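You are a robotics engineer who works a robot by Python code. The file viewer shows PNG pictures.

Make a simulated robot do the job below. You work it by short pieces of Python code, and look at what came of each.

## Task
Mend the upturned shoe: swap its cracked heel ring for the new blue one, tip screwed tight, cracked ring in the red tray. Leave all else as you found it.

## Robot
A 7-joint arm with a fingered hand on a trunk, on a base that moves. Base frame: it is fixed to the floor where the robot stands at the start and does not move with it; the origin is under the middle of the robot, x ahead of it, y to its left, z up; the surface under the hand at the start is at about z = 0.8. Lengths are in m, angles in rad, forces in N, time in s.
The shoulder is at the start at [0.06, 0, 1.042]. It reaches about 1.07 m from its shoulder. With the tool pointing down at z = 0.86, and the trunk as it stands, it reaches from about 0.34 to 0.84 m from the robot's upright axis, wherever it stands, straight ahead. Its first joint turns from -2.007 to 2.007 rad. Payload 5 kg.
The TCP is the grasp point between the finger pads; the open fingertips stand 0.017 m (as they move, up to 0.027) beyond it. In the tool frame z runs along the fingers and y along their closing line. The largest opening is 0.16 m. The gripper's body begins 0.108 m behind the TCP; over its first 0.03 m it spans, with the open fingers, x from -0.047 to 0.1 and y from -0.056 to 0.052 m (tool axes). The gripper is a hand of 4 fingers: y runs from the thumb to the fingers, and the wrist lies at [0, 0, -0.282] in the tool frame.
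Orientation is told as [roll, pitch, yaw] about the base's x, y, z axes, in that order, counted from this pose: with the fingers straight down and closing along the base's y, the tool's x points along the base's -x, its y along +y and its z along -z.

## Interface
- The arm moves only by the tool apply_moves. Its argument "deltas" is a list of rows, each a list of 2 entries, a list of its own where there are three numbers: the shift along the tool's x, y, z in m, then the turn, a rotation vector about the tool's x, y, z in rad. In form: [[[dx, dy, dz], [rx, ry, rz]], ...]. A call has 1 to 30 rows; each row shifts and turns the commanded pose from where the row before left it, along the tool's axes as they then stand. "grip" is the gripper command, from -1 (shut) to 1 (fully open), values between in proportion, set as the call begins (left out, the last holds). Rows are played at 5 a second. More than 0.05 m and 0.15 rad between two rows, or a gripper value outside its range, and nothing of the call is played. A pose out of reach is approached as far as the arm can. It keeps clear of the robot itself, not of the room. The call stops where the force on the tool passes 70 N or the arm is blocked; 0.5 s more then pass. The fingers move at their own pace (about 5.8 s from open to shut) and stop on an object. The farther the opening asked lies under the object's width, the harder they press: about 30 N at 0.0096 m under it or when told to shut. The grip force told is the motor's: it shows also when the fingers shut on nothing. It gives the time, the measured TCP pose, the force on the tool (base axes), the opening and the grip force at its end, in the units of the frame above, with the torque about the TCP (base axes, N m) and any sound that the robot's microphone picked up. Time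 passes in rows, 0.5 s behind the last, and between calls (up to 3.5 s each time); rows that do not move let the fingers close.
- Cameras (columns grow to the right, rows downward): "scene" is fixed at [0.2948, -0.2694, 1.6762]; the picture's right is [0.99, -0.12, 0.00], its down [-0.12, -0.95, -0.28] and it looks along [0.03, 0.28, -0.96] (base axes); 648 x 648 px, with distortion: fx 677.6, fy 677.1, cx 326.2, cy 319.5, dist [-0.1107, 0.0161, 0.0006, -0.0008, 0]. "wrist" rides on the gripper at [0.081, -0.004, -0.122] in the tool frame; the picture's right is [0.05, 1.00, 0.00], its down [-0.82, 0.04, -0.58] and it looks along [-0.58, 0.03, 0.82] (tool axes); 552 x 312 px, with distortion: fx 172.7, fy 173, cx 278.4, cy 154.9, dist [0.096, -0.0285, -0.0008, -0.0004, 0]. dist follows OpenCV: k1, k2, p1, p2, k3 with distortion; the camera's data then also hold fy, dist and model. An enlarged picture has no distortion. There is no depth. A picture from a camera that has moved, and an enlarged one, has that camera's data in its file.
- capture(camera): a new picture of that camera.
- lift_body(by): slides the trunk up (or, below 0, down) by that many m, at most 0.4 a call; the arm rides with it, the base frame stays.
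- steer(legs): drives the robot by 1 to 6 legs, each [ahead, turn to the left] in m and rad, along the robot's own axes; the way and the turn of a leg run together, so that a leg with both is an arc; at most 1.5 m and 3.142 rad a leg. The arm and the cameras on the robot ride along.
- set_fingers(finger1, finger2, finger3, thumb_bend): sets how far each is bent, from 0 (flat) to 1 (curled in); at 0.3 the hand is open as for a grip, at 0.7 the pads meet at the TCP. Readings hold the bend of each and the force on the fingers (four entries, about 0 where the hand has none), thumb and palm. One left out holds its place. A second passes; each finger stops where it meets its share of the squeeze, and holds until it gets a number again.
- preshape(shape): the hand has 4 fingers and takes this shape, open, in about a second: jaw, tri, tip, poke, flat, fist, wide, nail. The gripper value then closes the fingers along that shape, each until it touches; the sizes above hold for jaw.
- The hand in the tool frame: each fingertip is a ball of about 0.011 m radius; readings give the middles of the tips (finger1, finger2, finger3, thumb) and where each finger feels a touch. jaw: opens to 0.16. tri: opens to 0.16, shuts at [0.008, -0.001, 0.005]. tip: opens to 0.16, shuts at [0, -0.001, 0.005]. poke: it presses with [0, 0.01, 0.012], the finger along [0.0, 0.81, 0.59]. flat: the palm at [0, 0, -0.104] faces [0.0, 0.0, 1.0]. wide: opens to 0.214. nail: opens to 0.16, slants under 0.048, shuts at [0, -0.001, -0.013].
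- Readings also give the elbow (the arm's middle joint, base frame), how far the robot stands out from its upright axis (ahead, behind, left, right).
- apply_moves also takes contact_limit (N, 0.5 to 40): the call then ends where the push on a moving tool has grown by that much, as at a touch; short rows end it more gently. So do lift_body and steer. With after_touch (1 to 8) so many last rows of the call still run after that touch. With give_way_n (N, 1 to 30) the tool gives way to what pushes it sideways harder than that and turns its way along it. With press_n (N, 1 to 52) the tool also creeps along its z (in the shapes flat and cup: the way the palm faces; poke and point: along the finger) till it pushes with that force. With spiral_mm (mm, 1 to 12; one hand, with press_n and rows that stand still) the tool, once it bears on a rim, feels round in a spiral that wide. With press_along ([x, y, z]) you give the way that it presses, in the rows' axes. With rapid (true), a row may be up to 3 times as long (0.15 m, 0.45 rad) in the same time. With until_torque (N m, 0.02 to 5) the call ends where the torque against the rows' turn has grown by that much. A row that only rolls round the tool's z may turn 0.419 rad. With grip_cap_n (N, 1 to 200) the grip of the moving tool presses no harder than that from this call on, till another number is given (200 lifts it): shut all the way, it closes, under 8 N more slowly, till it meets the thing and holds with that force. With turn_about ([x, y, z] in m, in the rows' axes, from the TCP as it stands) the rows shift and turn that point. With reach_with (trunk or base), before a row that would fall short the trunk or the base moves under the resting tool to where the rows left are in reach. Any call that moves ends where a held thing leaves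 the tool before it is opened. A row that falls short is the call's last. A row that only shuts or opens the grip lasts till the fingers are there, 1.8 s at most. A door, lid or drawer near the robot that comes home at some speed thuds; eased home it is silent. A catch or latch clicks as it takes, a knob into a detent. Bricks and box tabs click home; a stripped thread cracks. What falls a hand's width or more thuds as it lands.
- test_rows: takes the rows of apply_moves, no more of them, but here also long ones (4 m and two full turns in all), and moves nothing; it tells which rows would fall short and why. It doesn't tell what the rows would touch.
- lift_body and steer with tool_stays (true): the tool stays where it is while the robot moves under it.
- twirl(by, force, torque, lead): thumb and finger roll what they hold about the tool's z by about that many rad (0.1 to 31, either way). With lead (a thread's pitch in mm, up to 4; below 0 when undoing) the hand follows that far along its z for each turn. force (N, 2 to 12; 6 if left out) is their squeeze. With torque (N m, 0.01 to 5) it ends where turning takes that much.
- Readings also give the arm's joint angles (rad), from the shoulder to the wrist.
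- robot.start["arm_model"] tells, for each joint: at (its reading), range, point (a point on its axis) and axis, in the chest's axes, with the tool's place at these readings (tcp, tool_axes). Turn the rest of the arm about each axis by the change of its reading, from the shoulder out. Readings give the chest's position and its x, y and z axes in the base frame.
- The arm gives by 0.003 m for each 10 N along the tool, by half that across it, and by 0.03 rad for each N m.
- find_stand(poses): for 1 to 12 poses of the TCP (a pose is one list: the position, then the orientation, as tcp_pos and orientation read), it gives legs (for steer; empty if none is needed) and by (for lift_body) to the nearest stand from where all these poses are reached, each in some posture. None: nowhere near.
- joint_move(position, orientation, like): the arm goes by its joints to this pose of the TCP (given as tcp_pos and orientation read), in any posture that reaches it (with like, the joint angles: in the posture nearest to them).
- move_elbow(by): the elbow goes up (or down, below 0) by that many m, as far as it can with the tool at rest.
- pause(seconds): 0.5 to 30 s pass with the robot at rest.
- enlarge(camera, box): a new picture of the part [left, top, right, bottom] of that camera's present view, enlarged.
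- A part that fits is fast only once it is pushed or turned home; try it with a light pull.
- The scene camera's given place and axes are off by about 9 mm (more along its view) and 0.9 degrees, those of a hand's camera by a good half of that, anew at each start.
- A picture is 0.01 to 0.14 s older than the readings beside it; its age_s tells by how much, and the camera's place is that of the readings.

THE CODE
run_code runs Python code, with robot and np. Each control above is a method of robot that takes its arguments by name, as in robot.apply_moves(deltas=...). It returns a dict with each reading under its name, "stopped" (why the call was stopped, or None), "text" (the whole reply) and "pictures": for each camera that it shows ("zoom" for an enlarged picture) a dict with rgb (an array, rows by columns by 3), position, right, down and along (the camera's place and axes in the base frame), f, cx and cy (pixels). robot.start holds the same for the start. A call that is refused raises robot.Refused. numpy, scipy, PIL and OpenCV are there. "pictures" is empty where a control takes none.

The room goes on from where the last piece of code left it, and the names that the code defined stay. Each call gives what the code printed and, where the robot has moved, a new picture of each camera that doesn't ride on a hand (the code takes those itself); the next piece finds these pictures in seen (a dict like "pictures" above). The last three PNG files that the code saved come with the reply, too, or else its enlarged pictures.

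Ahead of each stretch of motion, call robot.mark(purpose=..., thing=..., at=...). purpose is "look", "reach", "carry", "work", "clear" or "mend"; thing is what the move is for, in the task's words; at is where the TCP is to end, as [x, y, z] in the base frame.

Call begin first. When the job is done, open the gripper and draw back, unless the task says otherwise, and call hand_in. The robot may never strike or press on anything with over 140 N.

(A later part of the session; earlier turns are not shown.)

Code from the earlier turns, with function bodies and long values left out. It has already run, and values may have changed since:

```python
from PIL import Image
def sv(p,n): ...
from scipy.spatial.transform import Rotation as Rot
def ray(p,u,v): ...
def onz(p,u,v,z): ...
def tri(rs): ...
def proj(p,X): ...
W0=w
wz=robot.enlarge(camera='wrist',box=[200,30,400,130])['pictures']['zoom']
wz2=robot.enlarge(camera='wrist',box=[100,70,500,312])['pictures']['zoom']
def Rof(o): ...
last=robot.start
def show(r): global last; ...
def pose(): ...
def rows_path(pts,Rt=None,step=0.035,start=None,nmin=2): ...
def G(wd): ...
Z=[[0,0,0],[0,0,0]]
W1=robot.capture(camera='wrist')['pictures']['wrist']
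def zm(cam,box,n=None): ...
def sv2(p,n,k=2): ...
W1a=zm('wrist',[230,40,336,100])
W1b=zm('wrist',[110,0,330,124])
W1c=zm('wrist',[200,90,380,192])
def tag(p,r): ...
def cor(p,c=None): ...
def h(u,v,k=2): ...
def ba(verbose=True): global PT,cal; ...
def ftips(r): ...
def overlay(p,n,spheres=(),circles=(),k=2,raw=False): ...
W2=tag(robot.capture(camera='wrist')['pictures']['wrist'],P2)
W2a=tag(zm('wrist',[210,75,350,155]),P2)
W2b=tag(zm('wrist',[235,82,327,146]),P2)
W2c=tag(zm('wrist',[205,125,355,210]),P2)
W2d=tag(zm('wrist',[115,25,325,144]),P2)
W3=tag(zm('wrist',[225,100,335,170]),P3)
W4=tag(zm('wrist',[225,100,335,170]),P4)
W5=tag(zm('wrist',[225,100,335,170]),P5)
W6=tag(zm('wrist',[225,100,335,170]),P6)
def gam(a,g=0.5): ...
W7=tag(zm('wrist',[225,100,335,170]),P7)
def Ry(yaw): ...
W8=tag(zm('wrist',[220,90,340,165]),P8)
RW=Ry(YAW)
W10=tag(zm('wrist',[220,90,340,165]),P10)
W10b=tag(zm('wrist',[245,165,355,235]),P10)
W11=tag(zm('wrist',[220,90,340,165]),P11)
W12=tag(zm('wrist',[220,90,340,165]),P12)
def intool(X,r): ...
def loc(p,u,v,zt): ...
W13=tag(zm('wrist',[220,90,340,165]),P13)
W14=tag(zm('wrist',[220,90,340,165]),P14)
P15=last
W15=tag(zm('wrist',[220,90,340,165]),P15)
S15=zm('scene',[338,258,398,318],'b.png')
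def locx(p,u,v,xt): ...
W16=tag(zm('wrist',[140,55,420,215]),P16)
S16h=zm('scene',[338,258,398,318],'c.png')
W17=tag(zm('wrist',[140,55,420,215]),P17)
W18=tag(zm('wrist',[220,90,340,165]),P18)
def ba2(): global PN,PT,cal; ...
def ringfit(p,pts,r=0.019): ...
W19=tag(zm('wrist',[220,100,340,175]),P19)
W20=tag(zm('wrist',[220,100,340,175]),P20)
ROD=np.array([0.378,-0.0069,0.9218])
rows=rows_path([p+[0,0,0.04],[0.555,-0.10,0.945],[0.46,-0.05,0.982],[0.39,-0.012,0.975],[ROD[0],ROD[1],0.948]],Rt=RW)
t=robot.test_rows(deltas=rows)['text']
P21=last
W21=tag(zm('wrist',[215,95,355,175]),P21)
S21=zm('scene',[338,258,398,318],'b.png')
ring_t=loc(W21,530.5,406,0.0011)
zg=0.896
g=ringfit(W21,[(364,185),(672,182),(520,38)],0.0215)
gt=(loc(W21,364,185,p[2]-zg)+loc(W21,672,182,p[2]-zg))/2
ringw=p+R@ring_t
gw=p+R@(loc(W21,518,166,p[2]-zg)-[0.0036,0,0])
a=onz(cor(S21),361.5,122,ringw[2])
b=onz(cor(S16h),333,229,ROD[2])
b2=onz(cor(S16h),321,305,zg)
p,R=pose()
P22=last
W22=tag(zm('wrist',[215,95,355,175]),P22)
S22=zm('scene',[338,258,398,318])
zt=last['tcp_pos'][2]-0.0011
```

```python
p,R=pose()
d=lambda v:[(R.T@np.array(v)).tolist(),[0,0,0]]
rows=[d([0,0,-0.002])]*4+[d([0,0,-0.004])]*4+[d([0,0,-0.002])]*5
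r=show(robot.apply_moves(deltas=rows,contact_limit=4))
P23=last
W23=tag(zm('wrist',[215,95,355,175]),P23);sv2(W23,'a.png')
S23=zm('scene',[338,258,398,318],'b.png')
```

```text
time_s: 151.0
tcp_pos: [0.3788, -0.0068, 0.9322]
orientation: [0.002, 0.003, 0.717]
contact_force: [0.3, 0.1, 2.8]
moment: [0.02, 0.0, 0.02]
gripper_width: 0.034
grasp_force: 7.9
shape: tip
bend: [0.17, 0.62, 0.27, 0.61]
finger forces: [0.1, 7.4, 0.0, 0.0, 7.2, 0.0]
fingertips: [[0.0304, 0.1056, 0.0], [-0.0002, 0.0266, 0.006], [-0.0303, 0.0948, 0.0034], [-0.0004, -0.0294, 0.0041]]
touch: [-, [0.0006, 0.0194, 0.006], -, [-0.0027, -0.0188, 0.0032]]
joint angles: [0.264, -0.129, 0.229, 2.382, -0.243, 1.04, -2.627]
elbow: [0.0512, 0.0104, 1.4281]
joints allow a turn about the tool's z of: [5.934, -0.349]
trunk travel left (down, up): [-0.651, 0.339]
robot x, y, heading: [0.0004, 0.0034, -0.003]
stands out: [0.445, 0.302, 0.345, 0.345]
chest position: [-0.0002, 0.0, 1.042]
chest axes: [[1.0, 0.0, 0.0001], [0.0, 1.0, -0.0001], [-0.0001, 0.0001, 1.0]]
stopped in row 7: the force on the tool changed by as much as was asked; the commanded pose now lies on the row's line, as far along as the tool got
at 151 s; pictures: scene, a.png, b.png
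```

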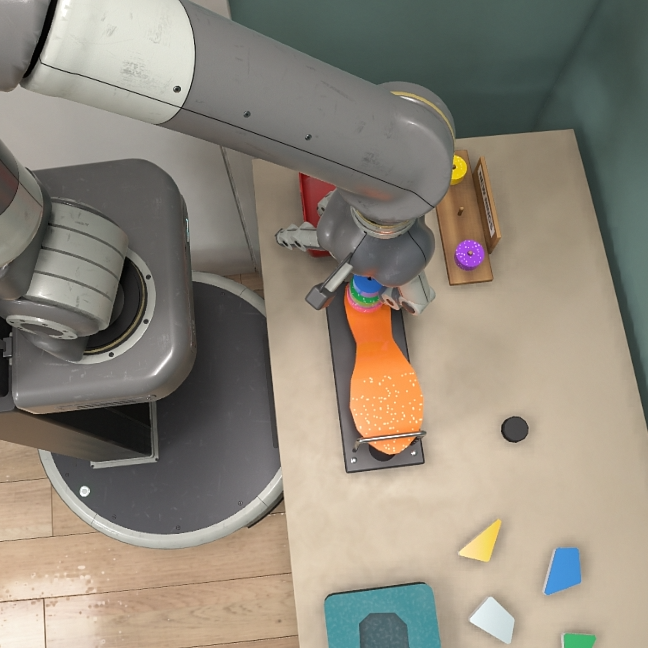

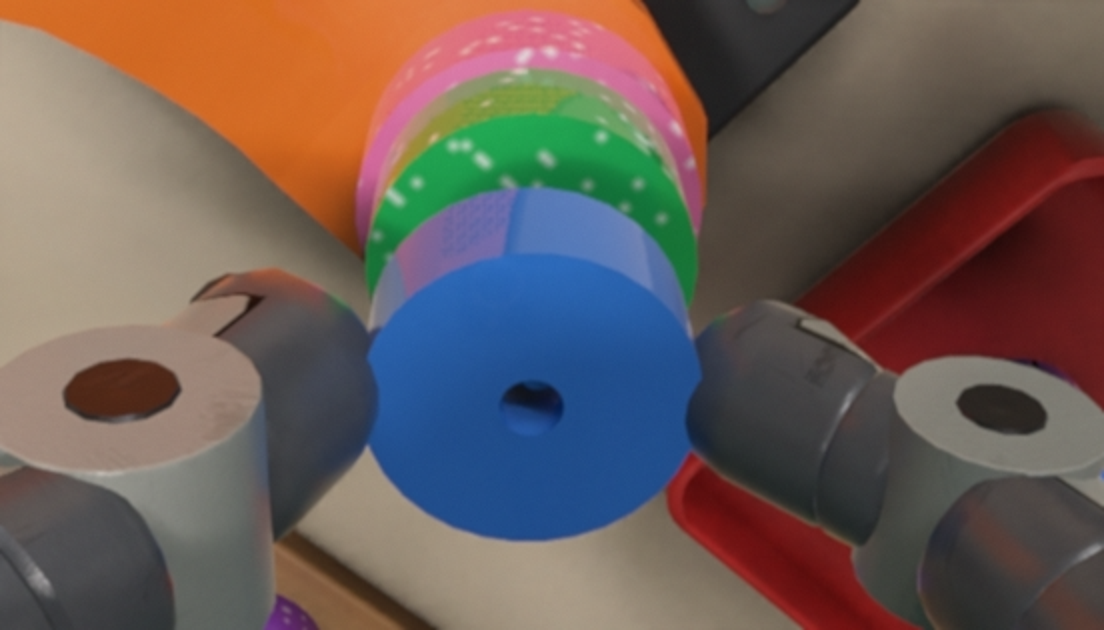

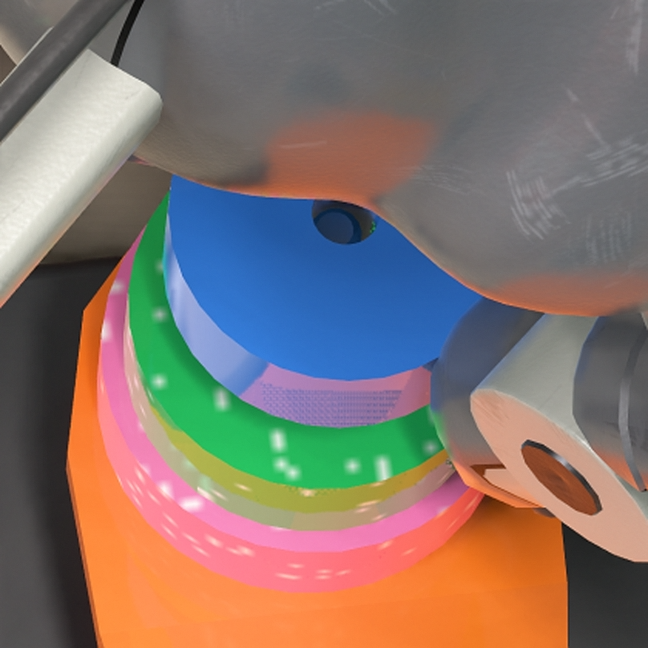

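```python
zt=last['tcp_pos'][2]-0.0011
print(onz(cor(S23),345,212,zt)-b)
overlay(S23,'b.png',[],[([b[0],b[1],zt],0.019),([b[0],b[1],zt],0.0036),([b[0],b[1],zt-0.016],0.019)],k=2)
p,R=pose()
print(R@(loc(W23,531.5,408,.001)-(loc(W23,535,114,p[2]-zg)-[0.0215,0,0])), loc(W23,531.5,408,.001),(loc(W23,365,272,p[2]-zg)+loc(W23,698,272,p[2]-zg))/2,loc(W23,535,114,p[2]-zg)-[0.0215,0,0])
```

```text
[ 0.0006 -0.0014  0.0093]
[-0.0012 -0.0012  0.0352] [ 0.001  -0.0021  0.001 ] [-0.0007 -0.0011  0.0362] [-0.0009 -0.0021  0.0362]
at 151 s; pictures: b.png
```

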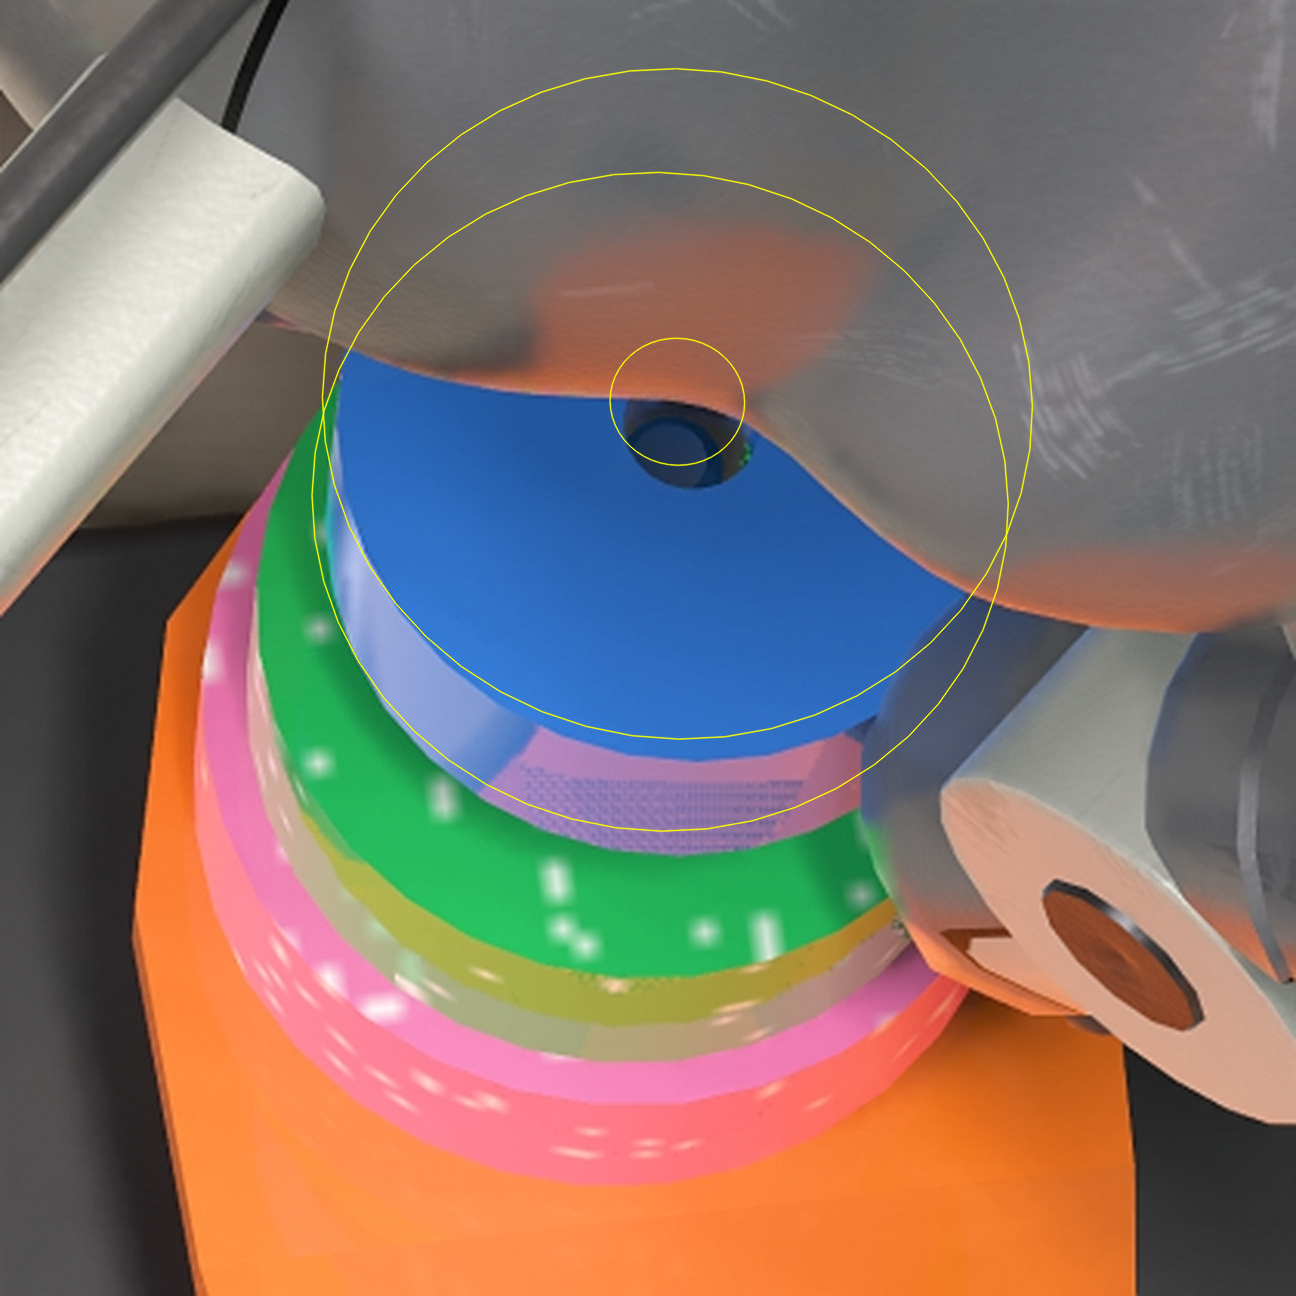

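```python
def camR(p): return np.array([p['right'],p['down'],p['along']]).T
for n,q in dict(W0=W0,W1=W1,W2=W2,W3=W3,W4=W4,W8=W8,W11=W11,W12=W12,W13=W13,W15=W15,W18=W18,W19=W19,W20=W20,W21=W21,W22=W22,W23=W23).items():
    print(n,q['tR'].T@(q['position']-q['tp']),q['tR'].T@q['along'],q['tR'].T@q['right'])
```

```text
W0 [ 0.0819 -0.0044 -0.1226] [-0.577   0.0292  0.8161] [ 0.0498  0.9988 -0.0006]
W1 [ 0.0805 -0.0034 -0.122 ] [-0.5766  0.0279  0.8165] [0.05   0.9988 0.001 ]
W2 [ 0.0834 -0.005  -0.1238] [-0.5775  0.0302  0.8158] [ 0.0497  0.9988 -0.0019]
W3 [ 0.082  -0.0041 -0.1231] [-0.5784  0.0295  0.8153] [ 0.0499  0.9988 -0.0008]
W4 [ 0.0816 -0.0033 -0.1227] [-0.5783  0.0308  0.8152] [ 0.0512  0.9988 -0.0014]
W8 [ 0.082  -0.003  -0.1213] [-0.5766  0.0291  0.8165] [ 0.0489  0.9988 -0.0011]
W11 [ 0.082  -0.0033 -0.122 ] [-0.5768  0.0292  0.8163] [ 0.0485  0.9989 -0.0015]
W12 [ 0.0812 -0.0028 -0.1225] [-0.5772  0.028   0.8162] [ 0.048   0.9988 -0.0003]
W13 [ 0.0824 -0.0036 -0.1232] [-0.5757  0.0277  0.8172] [0.0517 0.9987 0.0026]
W15 [ 0.0815 -0.0039 -0.1244] [-0.5739  0.0274  0.8185] [0.0499 0.9987 0.0016]
W18 [ 0.0833 -0.0036 -0.1222] [-0.5769  0.0279  0.8163] [0.0495 0.9988 0.0007]
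W19 [ 0.0818 -0.0027 -0.1244] [-0.5761  0.0302  0.8168] [ 0.0516  0.9987 -0.0007]
W20 [ 0.0811 -0.0047 -0.1235] [-0.5767  0.032   0.8164] [ 0.0535  0.9987 -0.0014]
W21 [ 0.081  -0.0033 -0.1245] [-0.5758  0.0308  0.817 ] [ 0.0516  0.9987 -0.0012]
W22 [ 0.0812 -0.0049 -0.1238] [-0.5763  0.0294  0.8166] [ 0.0508  0.9987 -0.0002]
W23 [ 0.0813 -0.0054 -0.1216] [-0.5762  0.0301  0.8167] [ 0.0512  0.9988 -0.0006]
at 151 s; pictures: none, as the robot has not moved
```

```python
Ws=[W0,W1,W2,W3,W4,W5,W6,W7,W8,W10,W11,W12,W13,W14,W15,W16,W17,W18,W19,W20,W21,W22,W23]
mount=np.mean([q['tR'].T@(q['position']-q['tp']) for q in Ws],0)
mR=Rot.from_matrix(np.array([q['tR'].T@camR(q) for q in Ws])).mean().as_matrix()
def tag(p,r):
    p['tp']=np.array(r['tcp_pos']);p['tR']=Rof(r['orientation'])
    p['position']=p['tp']+p['tR']@mount;M=p['tR']@mR
    p['right'],p['down'],p['along']=M.T
    return p
p,R=pose()
rows=[d([-0.0006,0.001,0.0003]),d([0,0,0])]+[d([0,0,-0.002])]*12
r=show(robot.apply_moves(deltas=rows,contact_limit=5))
P24=last
W24=tag(zm('wrist',[215,95,355,175]),P24);sv2(W24,'a.png')
S24=zm('scene',[338,258,398,318])
zt=last['tcp_pos'][2]-0.0011
overlay(S24,'b.png',[],[([b[0],b[1],zt],0.019),([b[0],b[1],zt],0.0036),([b[0],b[1],zt-0.016],0.019)],k=1)
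```

```text
time_s: 154.1
tcp_pos: [0.3774, -0.0065, 0.9149]
orientation: [0.002, 0.003, 0.717]
contact_force: [0.2, 0.0, 0.9]
moment: [0.01, 0.01, 0.0]
gripper_width: 0.0338
grasp_force: 7.8
shape: tip
bend: [0.17, 0.62, 0.27, 0.61]
finger forces: [0.0, 7.3, 0.1, 0.0, 7.8, 0.1]
fingertips: [[0.0304, 0.1056, 0.0], [0.0008, 0.0259, 0.0062], [-0.0303, 0.0948, 0.0034], [-0.0004, -0.0294, 0.0041]]
touch: [-, [0.0011, 0.0174, 0.0059], -, [-0.0022, -0.0191, 0.0046]]
joint angles: [0.258, -0.105, 0.229, 2.409, -0.23, 0.981, -2.601]
elbow: [0.06, 0.0057, 1.4333]
joints allow a turn about the tool's z of: [5.934, -0.349]
trunk travel left (down, up): [-0.651, 0.339]
robot x, y, heading: [0.0004, 0.0034, -0.003]
stands out: [0.443, 0.302, 0.345, 0.345]
chest position: [-0.0, 0.0, 1.042]
chest axes: [[1.0, 0.0, -0.0001], [0.0, 1.0, -0.0001], [0.0001, 0.0001, 1.0]]
stopped in row 13: the force on the tool changed by as much as was asked; the commanded pose now lies on the row's line, as far along as the tool got
at 154 s; pictures: scene, a.png, b.png
```

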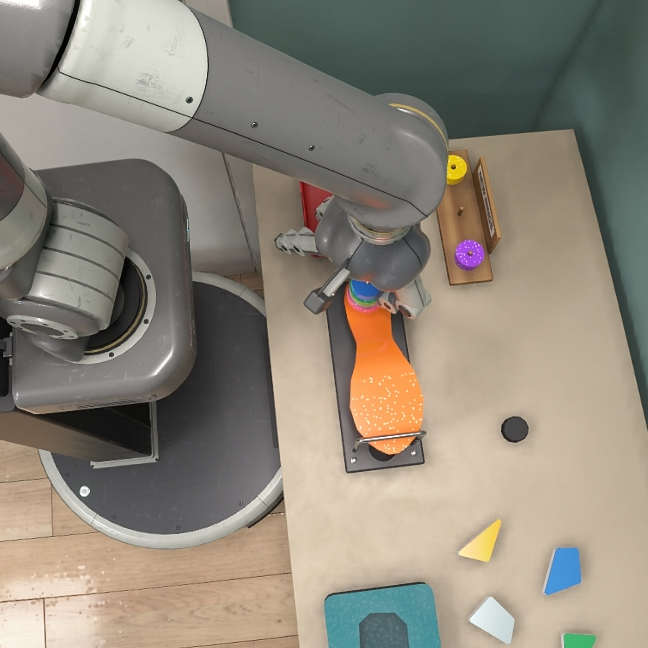

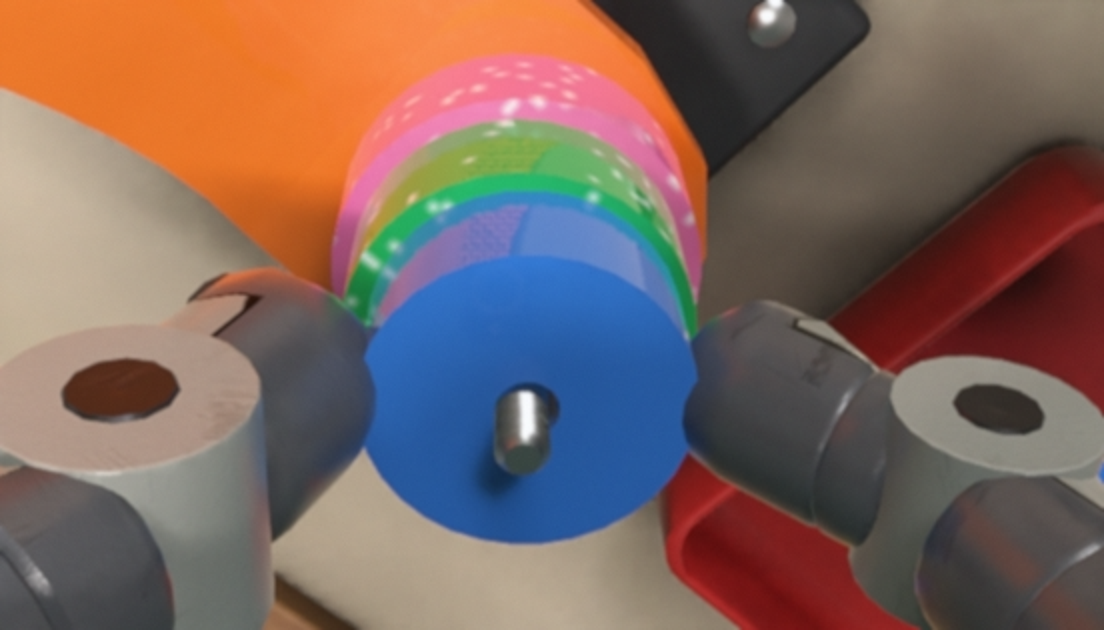

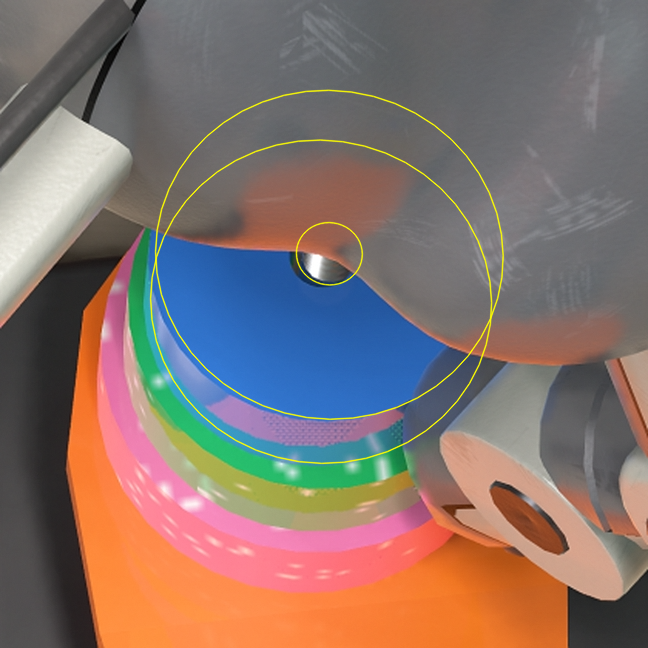

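```python
p,R=pose()
robot.mark(purpose='clear',thing='new blue ring',at=(p+[0,0,0.045]).tolist())
r=show(robot.apply_moves(deltas=[Z,Z,Z],grip=G(0.05)))
T=PT['tipT']
robot.mark(purpose='reach',thing='heel tip',at=[T[0],T[1],0.818])
p,R=pose()
rows=rows_path([p+[0,0,0.04],[0.40,-0.02,0.975],[0.465,-0.07,0.975],[0.535,-0.165,0.92],[T[0],T[1],0.845]],Rt=RW)
t=robot.test_rows(deltas=rows)['text'];assert 'every row' in t
r=show(robot.apply_moves(deltas=rows))
P25=last
W25=tag(zm('wrist',[220,90,340,165]),P25);Image.fromarray(gam(W25['rgb'],0.6)).resize((1104,630),Image.BICUBIC).save('a.png')
```

```text
time_s: 155.8
tcp_pos: [0.3756, -0.0059, 0.9141]
orientation: [0.002, 0.003, 0.717]
contact_force: [0.4, 0.7, -0.6]
mean force: [0.06, -0.05, 0.72]
moment: [0.0, -0.03, 0.01]
gripper_width: 0.0494
grasp_force: 0.0
shape: tip
bend: [0.02, 0.58, 0.02, 0.58]
finger forces: [0.0, 0.0, 0.1, 0.1, 0.0, 0.0]
fingertips: [[0.0304, 0.1237, -0.0141], [-0.0012, 0.0344, 0.0055], [-0.0298, 0.1234, -0.0141], [0.0007, -0.0393, 0.0036]]
joint angles: [0.258, -0.106, 0.23, 2.412, -0.229, 0.977, -2.599]
elbow: [0.06, 0.0057, 1.4333]
joints allow a turn about the tool's z of: [5.934, -0.349]
trunk travel left (down, up): [-0.651, 0.339]
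robot x, y, heading: [0.0004, 0.0034, -0.003]
stands out: [0.445, 0.302, 0.345, 0.345]
chest position: [-0.0001, 0.0, 1.0421]
chest axes: [[1.0, 0.0, 0.0], [0.0, 1.0, -0.0001], [0.0, 0.0001, 1.0]]
time_s: 158.9
tcp_pos: [0.5504, -0.1891, 0.8439]
orientation: [0.005, -0.001, 0.718]
contact_force: [0.2, 0.6, 0.2]
moment: [0.01, -0.03, 0.0]
gripper_width: 0.0492
grasp_force: 0.0
shape: tip
bend: [0.02, 0.58, 0.01, 0.58]
finger forces: [0.0, 0.0, 0.1, 0.1, 0.1, 0.0]
fingertips: [[0.0304, 0.1237, -0.0141], [-0.0012, 0.0344, 0.0055], [-0.0304, 0.125, -0.0153], [0.0007, -0.0393, 0.0036]]
joint angles: [0.426, 0.48, 0.072, 1.85, -0.297, 0.951, -2.871]
elbow: [0.2596, -0.0858, 1.3689]
joints allow a turn about the tool's z of: [6.283, -0.524]
trunk travel left (down, up): [-0.651, 0.339]
robot x, y, heading: [0.0004, 0.0034, -0.003]
stands out: [0.619, 0.302, 0.345, 0.345]
chest position: [0.0001, -0.0002, 1.0421]
chest axes: [[1.0, 0.0, -0.0002], [0.0, 1.0, 0.0001], [0.0002, -0.0001, 1.0]]
at 159 s; pictures: scene, a.png
```

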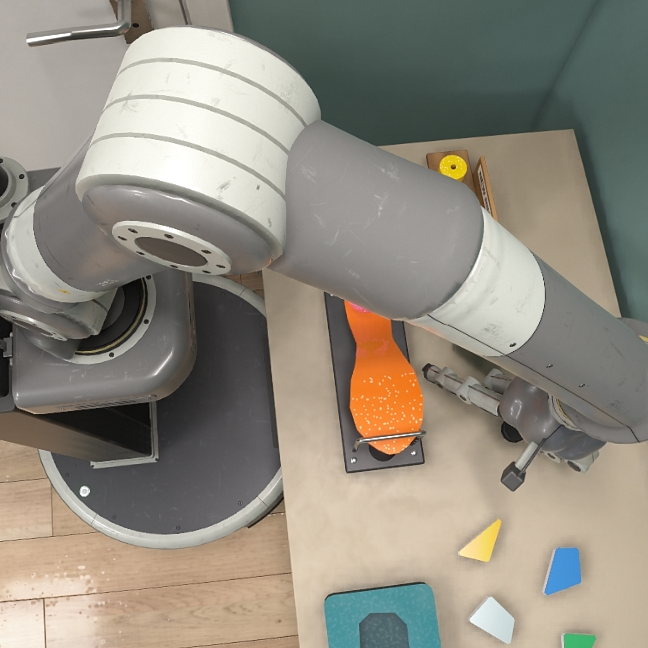

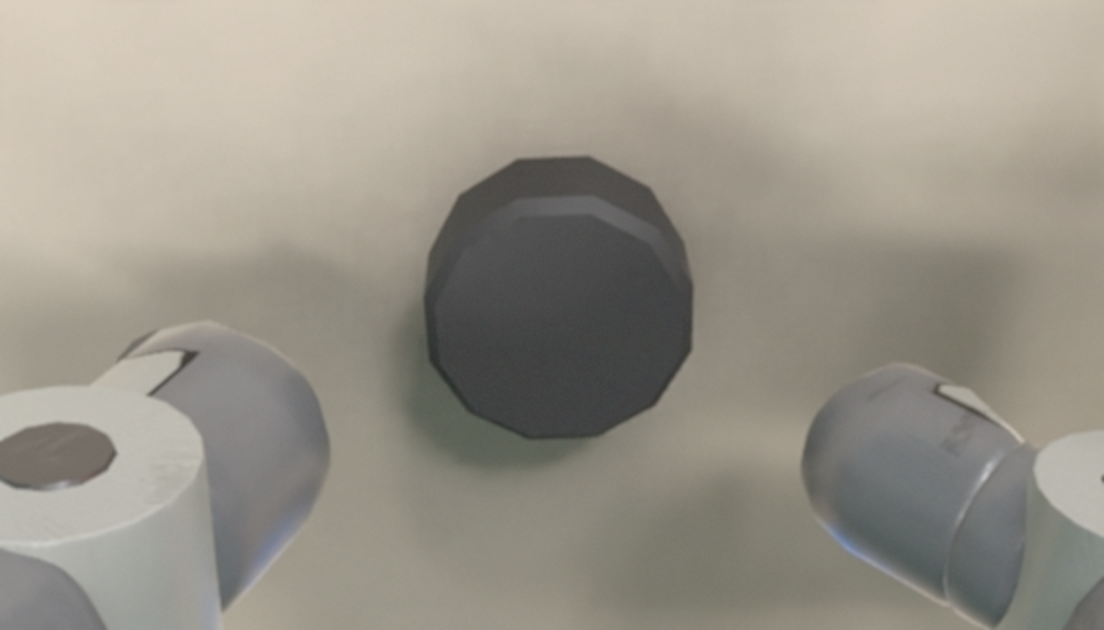

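```python
for q in Ws+[wz,wz2,W1a,W1b,W1c,W2a,W2b,W2c,W2d,W10b]:
    q['position']=q['tp']+q['tR']@mount;M=q['tR']@mR;q['right'],q['down'],q['along']=M.T
ba2()
def mid(p,a,bb,z): return (loc(p,*a,z)+loc(p,*bb,z))/2,np.linalg.norm(loc(p,*a,z)-loc(p,*bb,z))
p,R=pose()
print('now',mid(W25,(555,215),(565,436),p[2]-0.814),mid(W25,(425,300),(692,350),p[2]-0.8125))
print('W11',mid(W11,(577,343),(583,575),0.0054),mid(W11,(427,430),(728,485),0.0069))
print('W4',mid(W4,(568,282),(553,541),0.002))
print('W14 ring',loc(W14,577,493,-0.0006),'W20 ring',loc(W20,569,392,0.0015))
```

```text
cal [ 0.0043  0.0081 -0.0082 -0.0099  0.002   0.0058  0.0007 -0.0045 -0.0028 -0.0067 -0.0068 -0.0002] 
sd [0.0027 0.0028 0.0022 0.0033 0.0031 0.0029 0.001  0.0007 0.0013 0.003  0.0027 0.0031] cost 21.842208696803382
riv1 [0.3395 0.0167 0.813 ] [0.0007 0.0008 0.0024]
riv2 [0.4164 0.018  0.8095] [0.0008 0.0009 0.0028]
riv3 [ 0.3398 -0.2029  0.8099] [0.0008 0.0008 0.0016]
pur [0.5281 0.0478 0.8282] [0.0008 0.0009 0.0016]
yel [0.5274 0.1775 0.8289] [0.0012 0.0016 0.0027]
new [ 0.592  -0.1215  0.8159] [0.0008 0.0009 0.001 ]
rk1 [0.4985 0.2136 0.8067] [0.0013 0.0019 0.0031]
rk3 [0.5564 0.0136 0.8106] [0.0009 0.0009 0.0016]
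rk4 [0.4975 0.0135 0.8093] [0.0008 0.0008 0.0016]
tn [ 0.363  -0.0069  0.9279] [0.0006 0.0005 0.0018]
tf [ 0.3934 -0.0066  0.9268] [0.0006 0.0005 0.0016]
tb [ 0.3616 -0.0067  0.9135] [0.0006 0.0005 0.0019]
hole [ 0.3783 -0.0064  0.9129] [0.0006 0.0006 0.002 ]
rod [ 0.3782 -0.0067  0.9223] [0.0007 0.0008 0.0021]
tipT [ 0.5492 -0.1894  0.814 ] [0.0009 0.0009 0.0009]
[ 0.3763 -0.0054  0.9458] [-0.0005 -0.0003 -0.0002 -0.0003  0.0005  0.0002]
[ 0.3773 -0.0065  0.9288] [ 0.0007  0.0006  0.0005  0.0001 -0.0001 -0.0001]
[ 0.3782 -0.0063  0.9289] [ 0.0001  0.0008  0.0001  0.      0.     -0.0001]
[ 0.3785 -0.0055  0.9599] [-0.0007 -0.0005  0.0002 -0.0002 -0.0007  0.0001]
[ 0.3801 -0.0076  0.9114] [-0.0006  0.0002  0.0001  0.0001  0.0004  0.0001]
[ 0.3803 -0.0061  0.9719] [-0.0001 -0.0003 -0.0001 -0.0001  0.      0.    ]
[ 0.405  -0.0083  1.0499] [ 0.001  -0.0001 -0.0005  0.0012 -0.0012  0.0006]
[ 0.5456 -0.0005  1.0937] [-0.0002 -0.0001  0.0001 -0.0002  0.0005 -0.0005]
[ 0.549  -0.1906  0.8195] [-0. -0. -0. -0.  0.  0.]
[ 0.5491 -0.1906  0.8194] [-0.0001 -0.0002 -0.0002 -0.     -0.      0.    ]
[ 0.5884 -0.1213  0.8462] [ 0.0004 -0.0002  0.0001 -0.0001 -0.0001 -0.    ]
now (array([ 0.0021, -0.0007,  0.0299]), np.float64(0.029104391800343275)) (array([ 0.0021, -0.0007,  0.0314]), np.float64(0.0325523765860762))
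W11 (array([-0.001 ,  0.0011,  0.0054]), np.float64(0.029077491526815474)) (array([-0.001 ,  0.0011,  0.0069]), np.float64(0.033017250818658785))
W4 (array([-0.    , -0.0012,  0.002 ]), np.float64(0.029829942083853863))
W14 ring [-0.0005  0.0006 -0.0006] W20 ring [ 0.0002 -0.0002  0.0015]
at 159 s; pictures: none, as the robot has not moved
```

```python
rows=[[[0.0004,-0.0001,0.005],[0,0,0]]]*4+[[[0,0,0.002],[0,0,0]]]+[[[0,0,0.0015],[0,0,0]]]*4
r=show(robot.apply_moves(deltas=rows,contact_limit=2.5,grip=G(0.044)))
P26=last
W26=tag(zm('wrist',[220,90,340,165]),P26);Image.fromarray(gam(W26['rgb'],0.6)).resize((1104,630),Image.BICUBIC).save('a.png')
```

```text
time_s: 161.4
tcp_pos: [0.5482, -0.1918, 0.8193]
orientation: [0.0, 0.0, 0.716]
contact_force: [0.0, 0.6, 0.5]
moment: [-0.01, -0.02, -0.01]
gripper_width: 0.0454
grasp_force: 0.1
shape: tip
bend: [0.02, 0.59, 0.01, 0.59]
finger forces: [0.0, 0.0, 0.0, 0.1, 0.5, 0.1]
fingertips: [[0.0298, 0.1235, -0.0151], [0.0004, 0.0326, 0.0055], [-0.0304, 0.125, -0.0153], [-0.0001, -0.0347, 0.0043]]
touch: [-, -, -, [0.0, -0.0389, 0.0179]]
joint angles: [0.433, 0.52, 0.072, 1.866, -0.284, 0.885, -2.854]
elbow: [0.2664, -0.0909, 1.3567]
joints allow a turn about the tool's z of: [6.283, -0.524]
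trunk travel left (down, up): [-0.651, 0.339]
robot x, y, heading: [0.0004, 0.0034, -0.003]
stands out: [0.617, 0.302, 0.345, 0.345]
chest position: [-0.0, -0.0001, 1.042]
chest axes: [[1.0, 0.0, -0.0001], [0.0, 1.0, 0.0], [0.0001, 0.0, 1.0]]
stopped in row 9: the force on the tool changed by as much as was asked; the commanded pose now lies on the row's line, as far along as the tool got
at 161 s; pictures: scene, a.png
```

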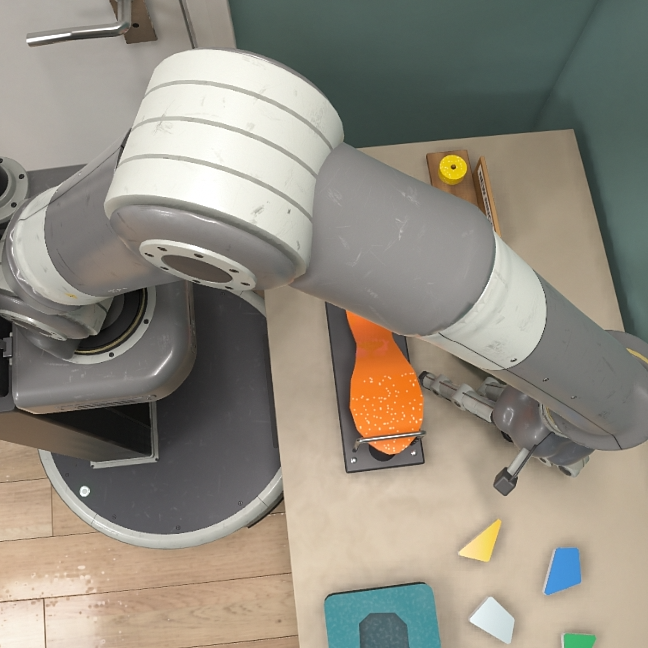

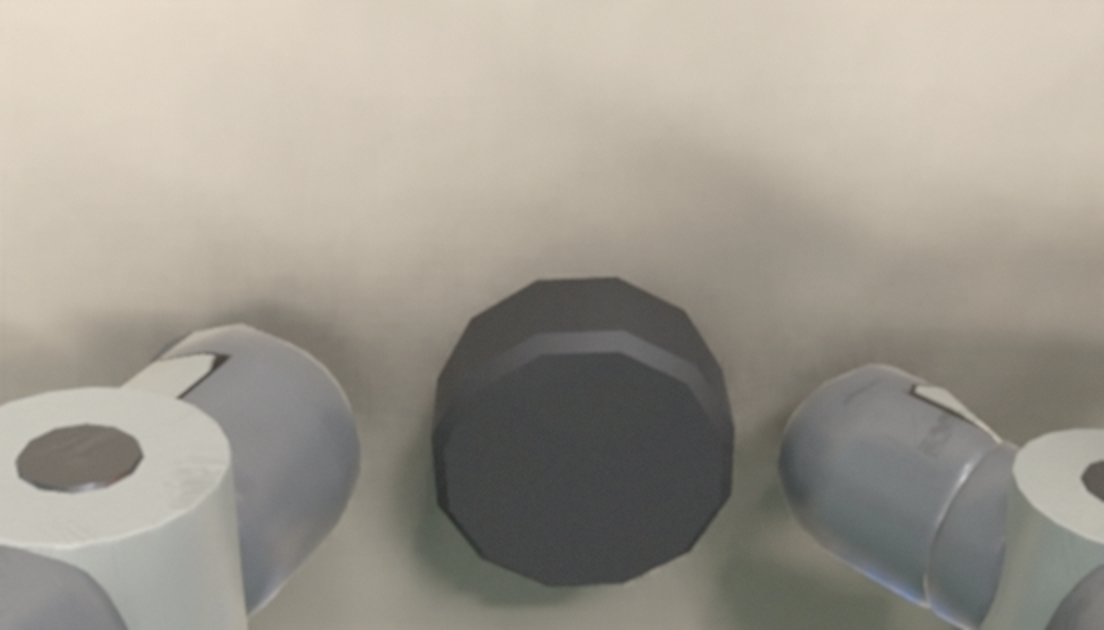

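```python
print(mid(W26,(582,352),(588,585),0.005))
r=show(robot.apply_moves(deltas=[[[-0.0014,0.001,0],[0,0,0]]]+[Z]*4,grip=-1,grip_cap_n=7))
P27=last
W27=tag(zm('wrist',[220,90,340,165]),P27);Image.fromarray(gam(W27['rgb'],0.6)).resize((1104,630),Image.BICUBIC).save('a.png')
```

```text
(array([-0.0019,  0.0017,  0.005 ]), np.float64(0.029380093640074652))
time_s: 162.8
tcp_pos: [0.5489, -0.1907, 0.8186]
orientation: [0.0, 0.0, 0.716]
contact_force: [0.6, 1.1, 0.1]
mean force: [0.09, 0.03, 0.58]
moment: [0.0, 0.02, 0.01]
gripper_width: 0.0309
grasp_force: 6.8
shape: tip
bend: [0.09, 0.64, 0.08, 0.62]
finger forces: [0.0, 5.2, 0.0, 0.0, 5.3, 0.1]
fingertips: [[0.0301, 0.1157, -0.0079], [0.0004, 0.0244, 0.0064], [-0.0306, 0.117, -0.0077], [0.0, -0.0273, 0.0043]]
touch: [-, [0.0002, 0.0162, 0.0063], -, [0.0002, -0.0175, 0.0062]]
joint angles: [0.431, 0.518, 0.073, 1.866, -0.284, 0.883, -2.85]
elbow: [0.2664, -0.0909, 1.3567]
joints allow a turn about the tool's z of: [6.283, -0.524]
trunk travel left (down, up): [-0.651, 0.339]
robot x, y, heading: [0.0004, 0.0034, -0.003]
stands out: [0.614, 0.302, 0.345, 0.345]
chest position: [-0.0, -0.0001, 1.042]
chest axes: [[1.0, 0.0, -0.0001], [0.0, 1.0, 0.0], [0.0001, 0.0, 1.0]]
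at 163 s; pictures: scene, a.png
```

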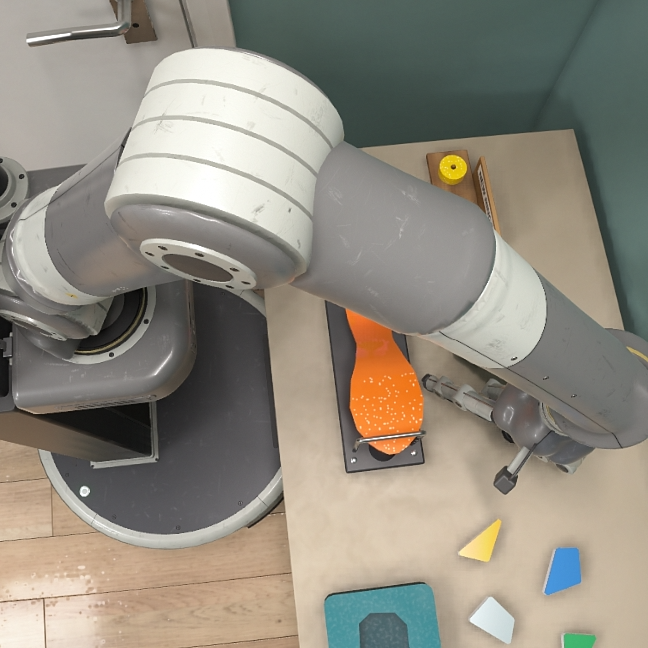

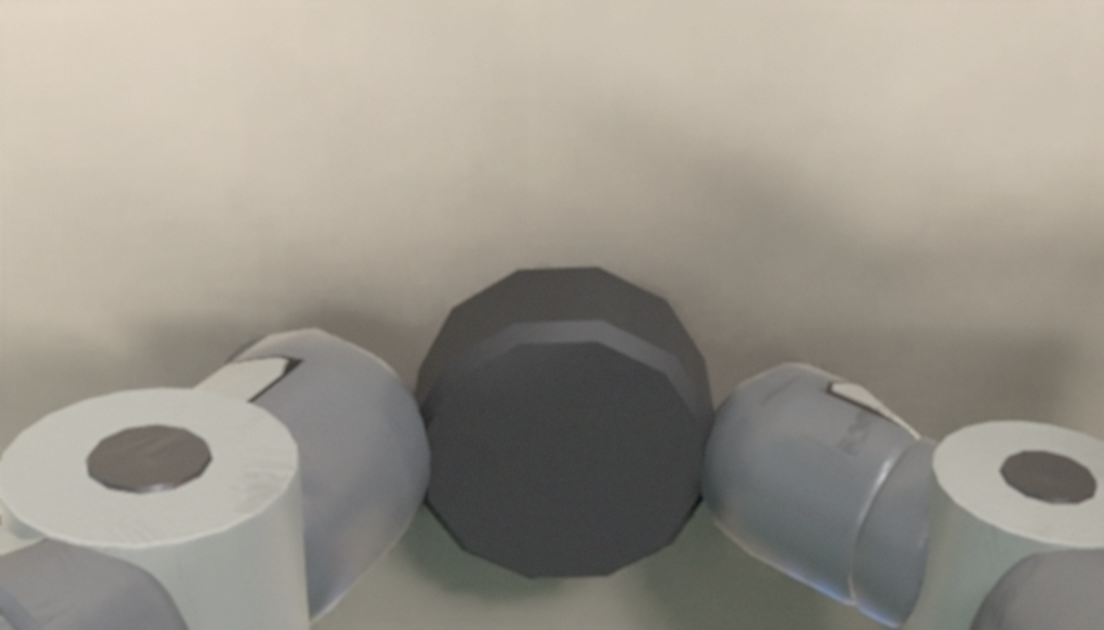

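```python
ROD=PT['rod'].copy()
robot.mark(purpose='carry',thing='heel tip',at=[ROD[0],ROD[1],0.937])
p,R=pose()
rows=[[[0,0,-0.003],[0,0,0]],[[0,0,-0.007],[0,0,0]]]+rows_path([p+[0,0,0.045],[0.53,-0.15,0.945],[0.455,-0.06,0.982],[0.39,-0.014,0.975],[ROD[0],ROD[1]-0.001,0.950]],Rt=RW,start=(p+R@[0,0,-0.01],R),step=0.03)
t=robot.test_rows(deltas=rows)['text'];assert 'every row' in t
r=show(robot.apply_moves(deltas=rows))
P28=last
W28=tag(zm('wrist',[220,90,340,165]),P28);Image.fromarray(gam(W28['rgb'],0.6)).resize((1104,630),Image.BICUBIC).save('a.png')
S28=zm('scene',[338,258,398,318]);S28['rgb']=gam(S28['rgb'],0.6)
b=onz(cor(S16h),333,229,ROD[2])
zt=last['tcp_pos'][2]-0.005
overlay(S28,'b.png',[],[([b[0],b[1],zt],0.015),([b[0],b[1],zt-0.014],0.0165)],k=2)
```

```text
time_s: 166.9
tcp_pos: [0.3764, -0.0091, 0.9503]
orientation: [0.0, 0.002, 0.724]
contact_force: [0.8, -0.6, 0.4]
moment: [0.0, -0.05, -0.02]
gripper_width: 0.0297
grasp_force: 7.1
shape: tip
bend: [0.27, 0.63, 0.27, 0.62]
finger forces: [0.0, 5.5, 0.1, 0.0, 5.3, 0.1]
fingertips: [[0.0302, 0.0945, 0.0045], [0.0004, 0.0244, 0.0064], [-0.0297, 0.0953, 0.0044], [0.0, -0.0273, 0.0043]]
touch: [-, [0.0004, 0.0158, 0.0062], -, [-0.0001, -0.0178, 0.0059]]
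joint angles: [0.257, -0.169, 0.213, 2.363, -0.257, 1.105, -2.665]
elbow: [0.0341, 0.0147, 1.4315]
joints allow a turn about the tool's z of: [5.934, -0.349]
trunk travel left (down, up): [-0.651, 0.339]
robot x, y, heading: [0.0004, 0.0034, -0.003]
stands out: [0.442, 0.302, 0.345, 0.345]
chest position: [-0.0, 0.0, 1.0421]
chest axes: [[1.0, 0.0, -0.0001], [0.0, 1.0, -0.0001], [0.0001, 0.0001, 1.0]]
at 167 s; pictures: scene, a.png, b.png
```

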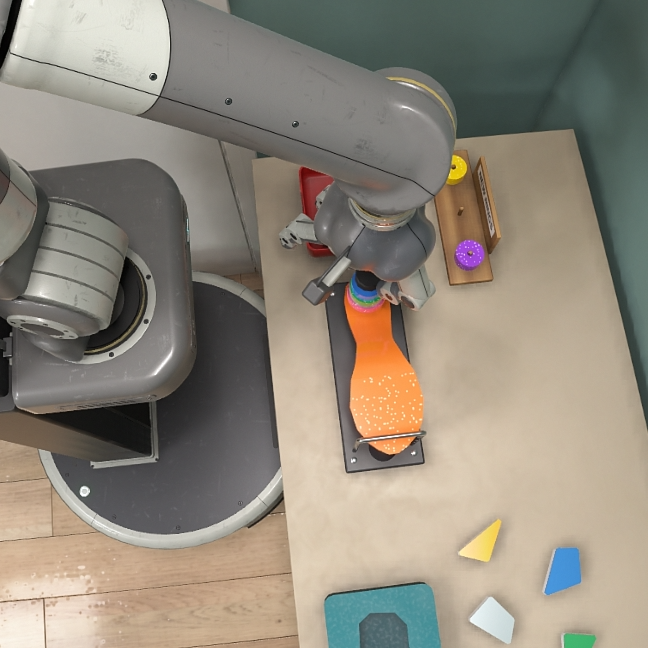

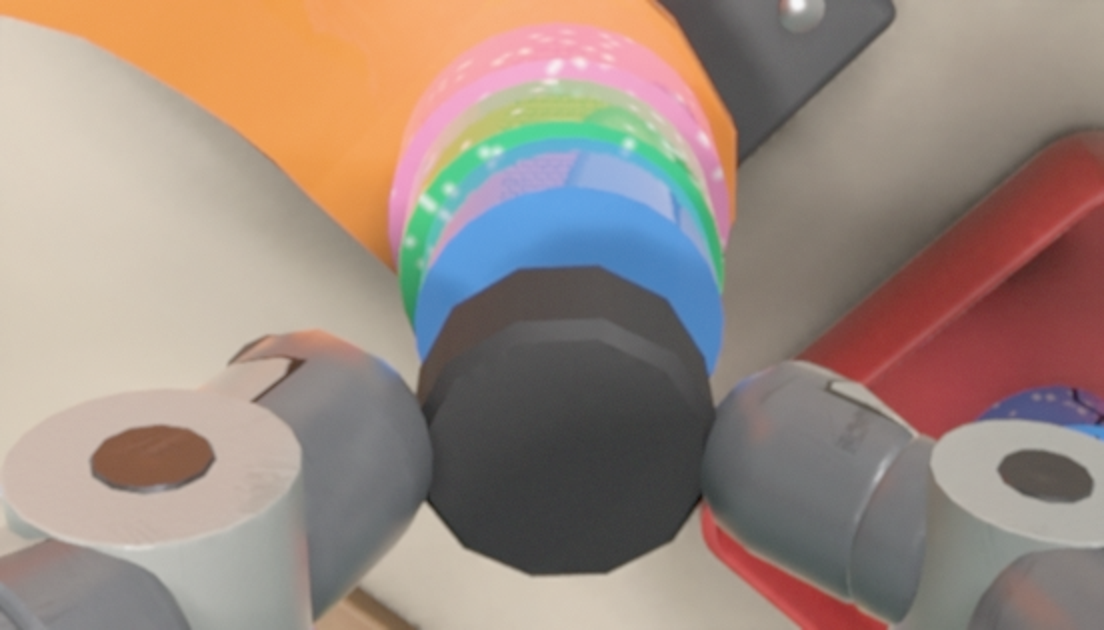

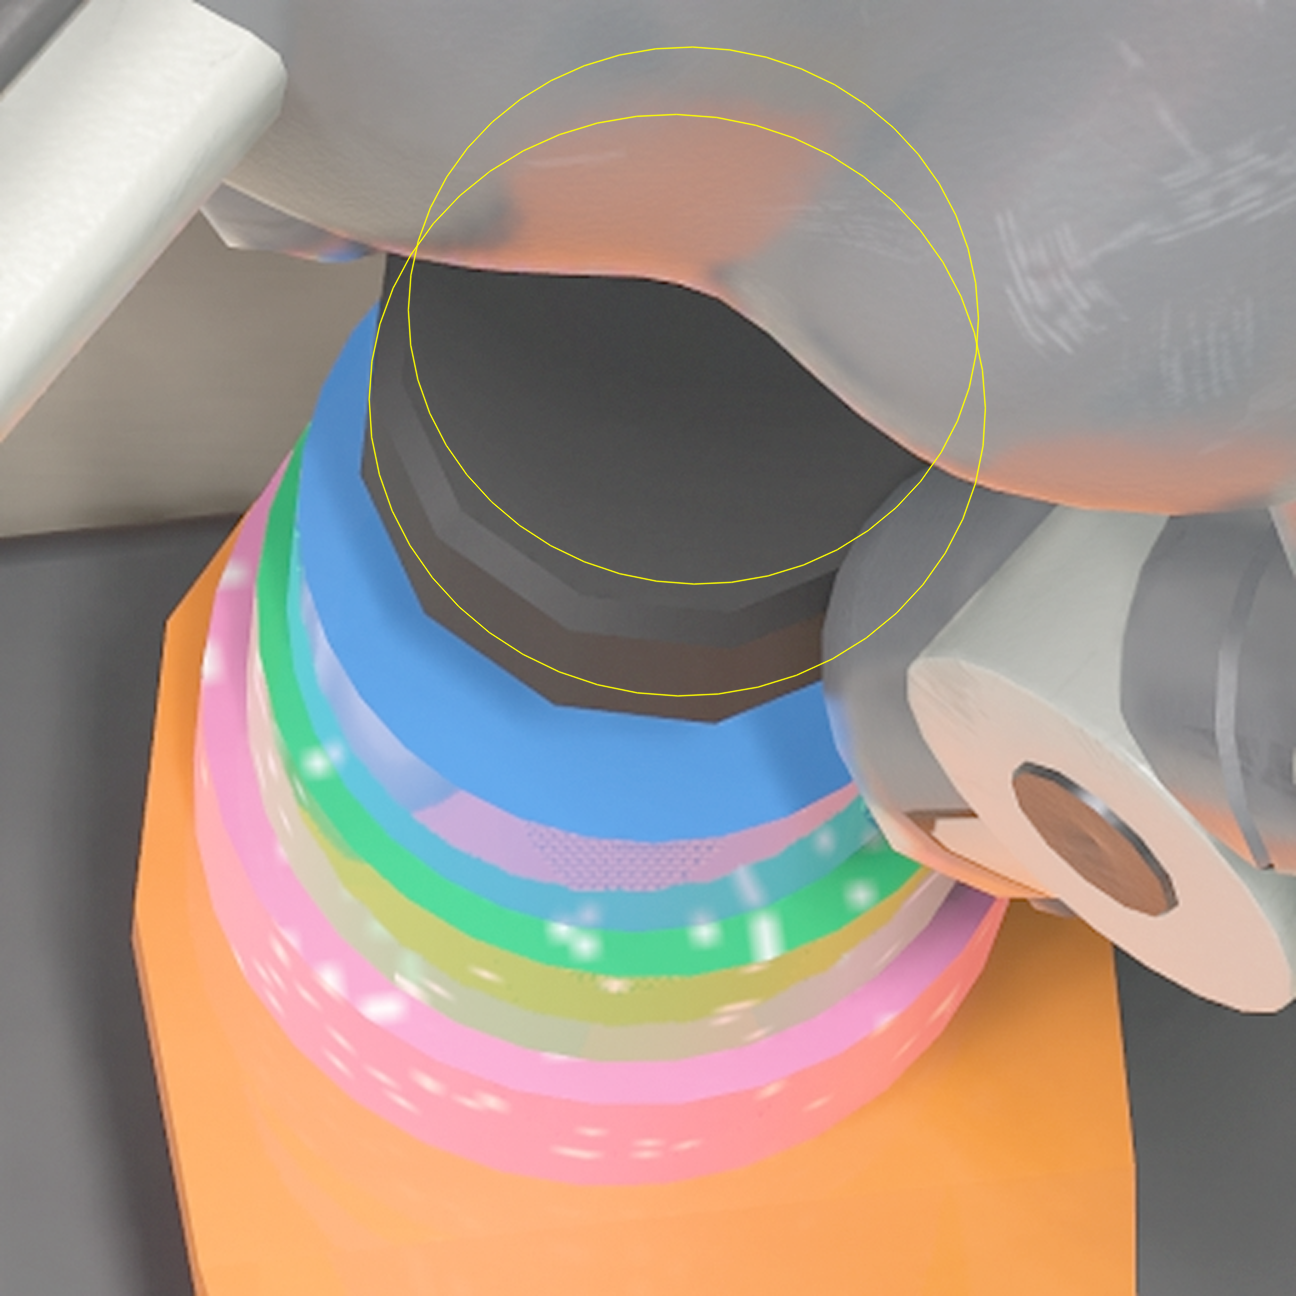

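```python
p,R=pose();zg=0.8966
tt=mid(W28,(563,341),(569,574),0.0054)[0]
gg=(loc(W28,399,282,p[2]-zg)+loc(W28,724,282,p[2]-zg))/2;gg[0]=loc(W28,562,122,p[2]-zg)[0]-0.0215
print(tt,gg,R@(tt-gg))
r=show(robot.apply_moves(deltas=rows_path([p+[0.0007,0.0016,-0.006]],Rt=R,step=0.005)))
P29=last
def look(r):
    w=tag(zm('wrist',[220,90,340,165]),r);Image.fromarray(gam(w['rgb'],0.6)).resize((1104,630),Image.BICUBIC).save('a.png')
    s=zm('scene',[338,258,398,318]);s['rgb']=gam(s['rgb'],0.6)
    zt=r['tcp_pos'][2]-0.0054
    overlay(s,'b.png',[],[([b[0],b[1],zt],0.015),([b[0],b[1],zt-0.014],0.0165)],k=2)
    return w,s
W29,S29=look(P29)
```

```text
[-0.0009 -0.0004  0.0054] [-0.0027  0.0002  0.0537] [-0.0009 -0.0016  0.0483]
time_s: 167.5
tcp_pos: [0.3773, -0.0062, 0.9426]
orientation: [0.0, 0.002, 0.725]
contact_force: [-0.2, -0.6, -0.1]
moment: [0.0, 0.04, 0.0]
gripper_width: 0.0297
grasp_force: 6.1
shape: tip
bend: [0.27, 0.63, 0.27, 0.62]
finger forces: [0.0, 5.4, 0.0, 0.1, 5.2, 0.0]
fingertips: [[0.0302, 0.0945, 0.0045], [0.0004, 0.0244, 0.0064], [-0.0297, 0.0953, 0.0044], [0.0, -0.0273, 0.0043]]
touch: [-, [0.0001, 0.0163, 0.0068], -, [0.0006, -0.0176, 0.0058]]
joint angles: [0.251, -0.155, 0.216, 2.372, -0.251, 1.082, -2.651]
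elbow: [0.04, 0.0152, 1.4343]
joints allow a turn about the tool's z of: [5.934, -0.349]
trunk travel left (down, up): [-0.651, 0.339]
robot x, y, heading: [0.0004, 0.0034, -0.003]
stands out: [0.443, 0.302, 0.345, 0.345]
chest position: [-0.0, 0.0, 1.0421]
chest axes: [[1.0, 0.0, -0.0001], [0.0, 1.0, -0.0001], [0.0001, 0.0001, 1.0]]
at 168 s; pictures: scene, a.png, b.png
```

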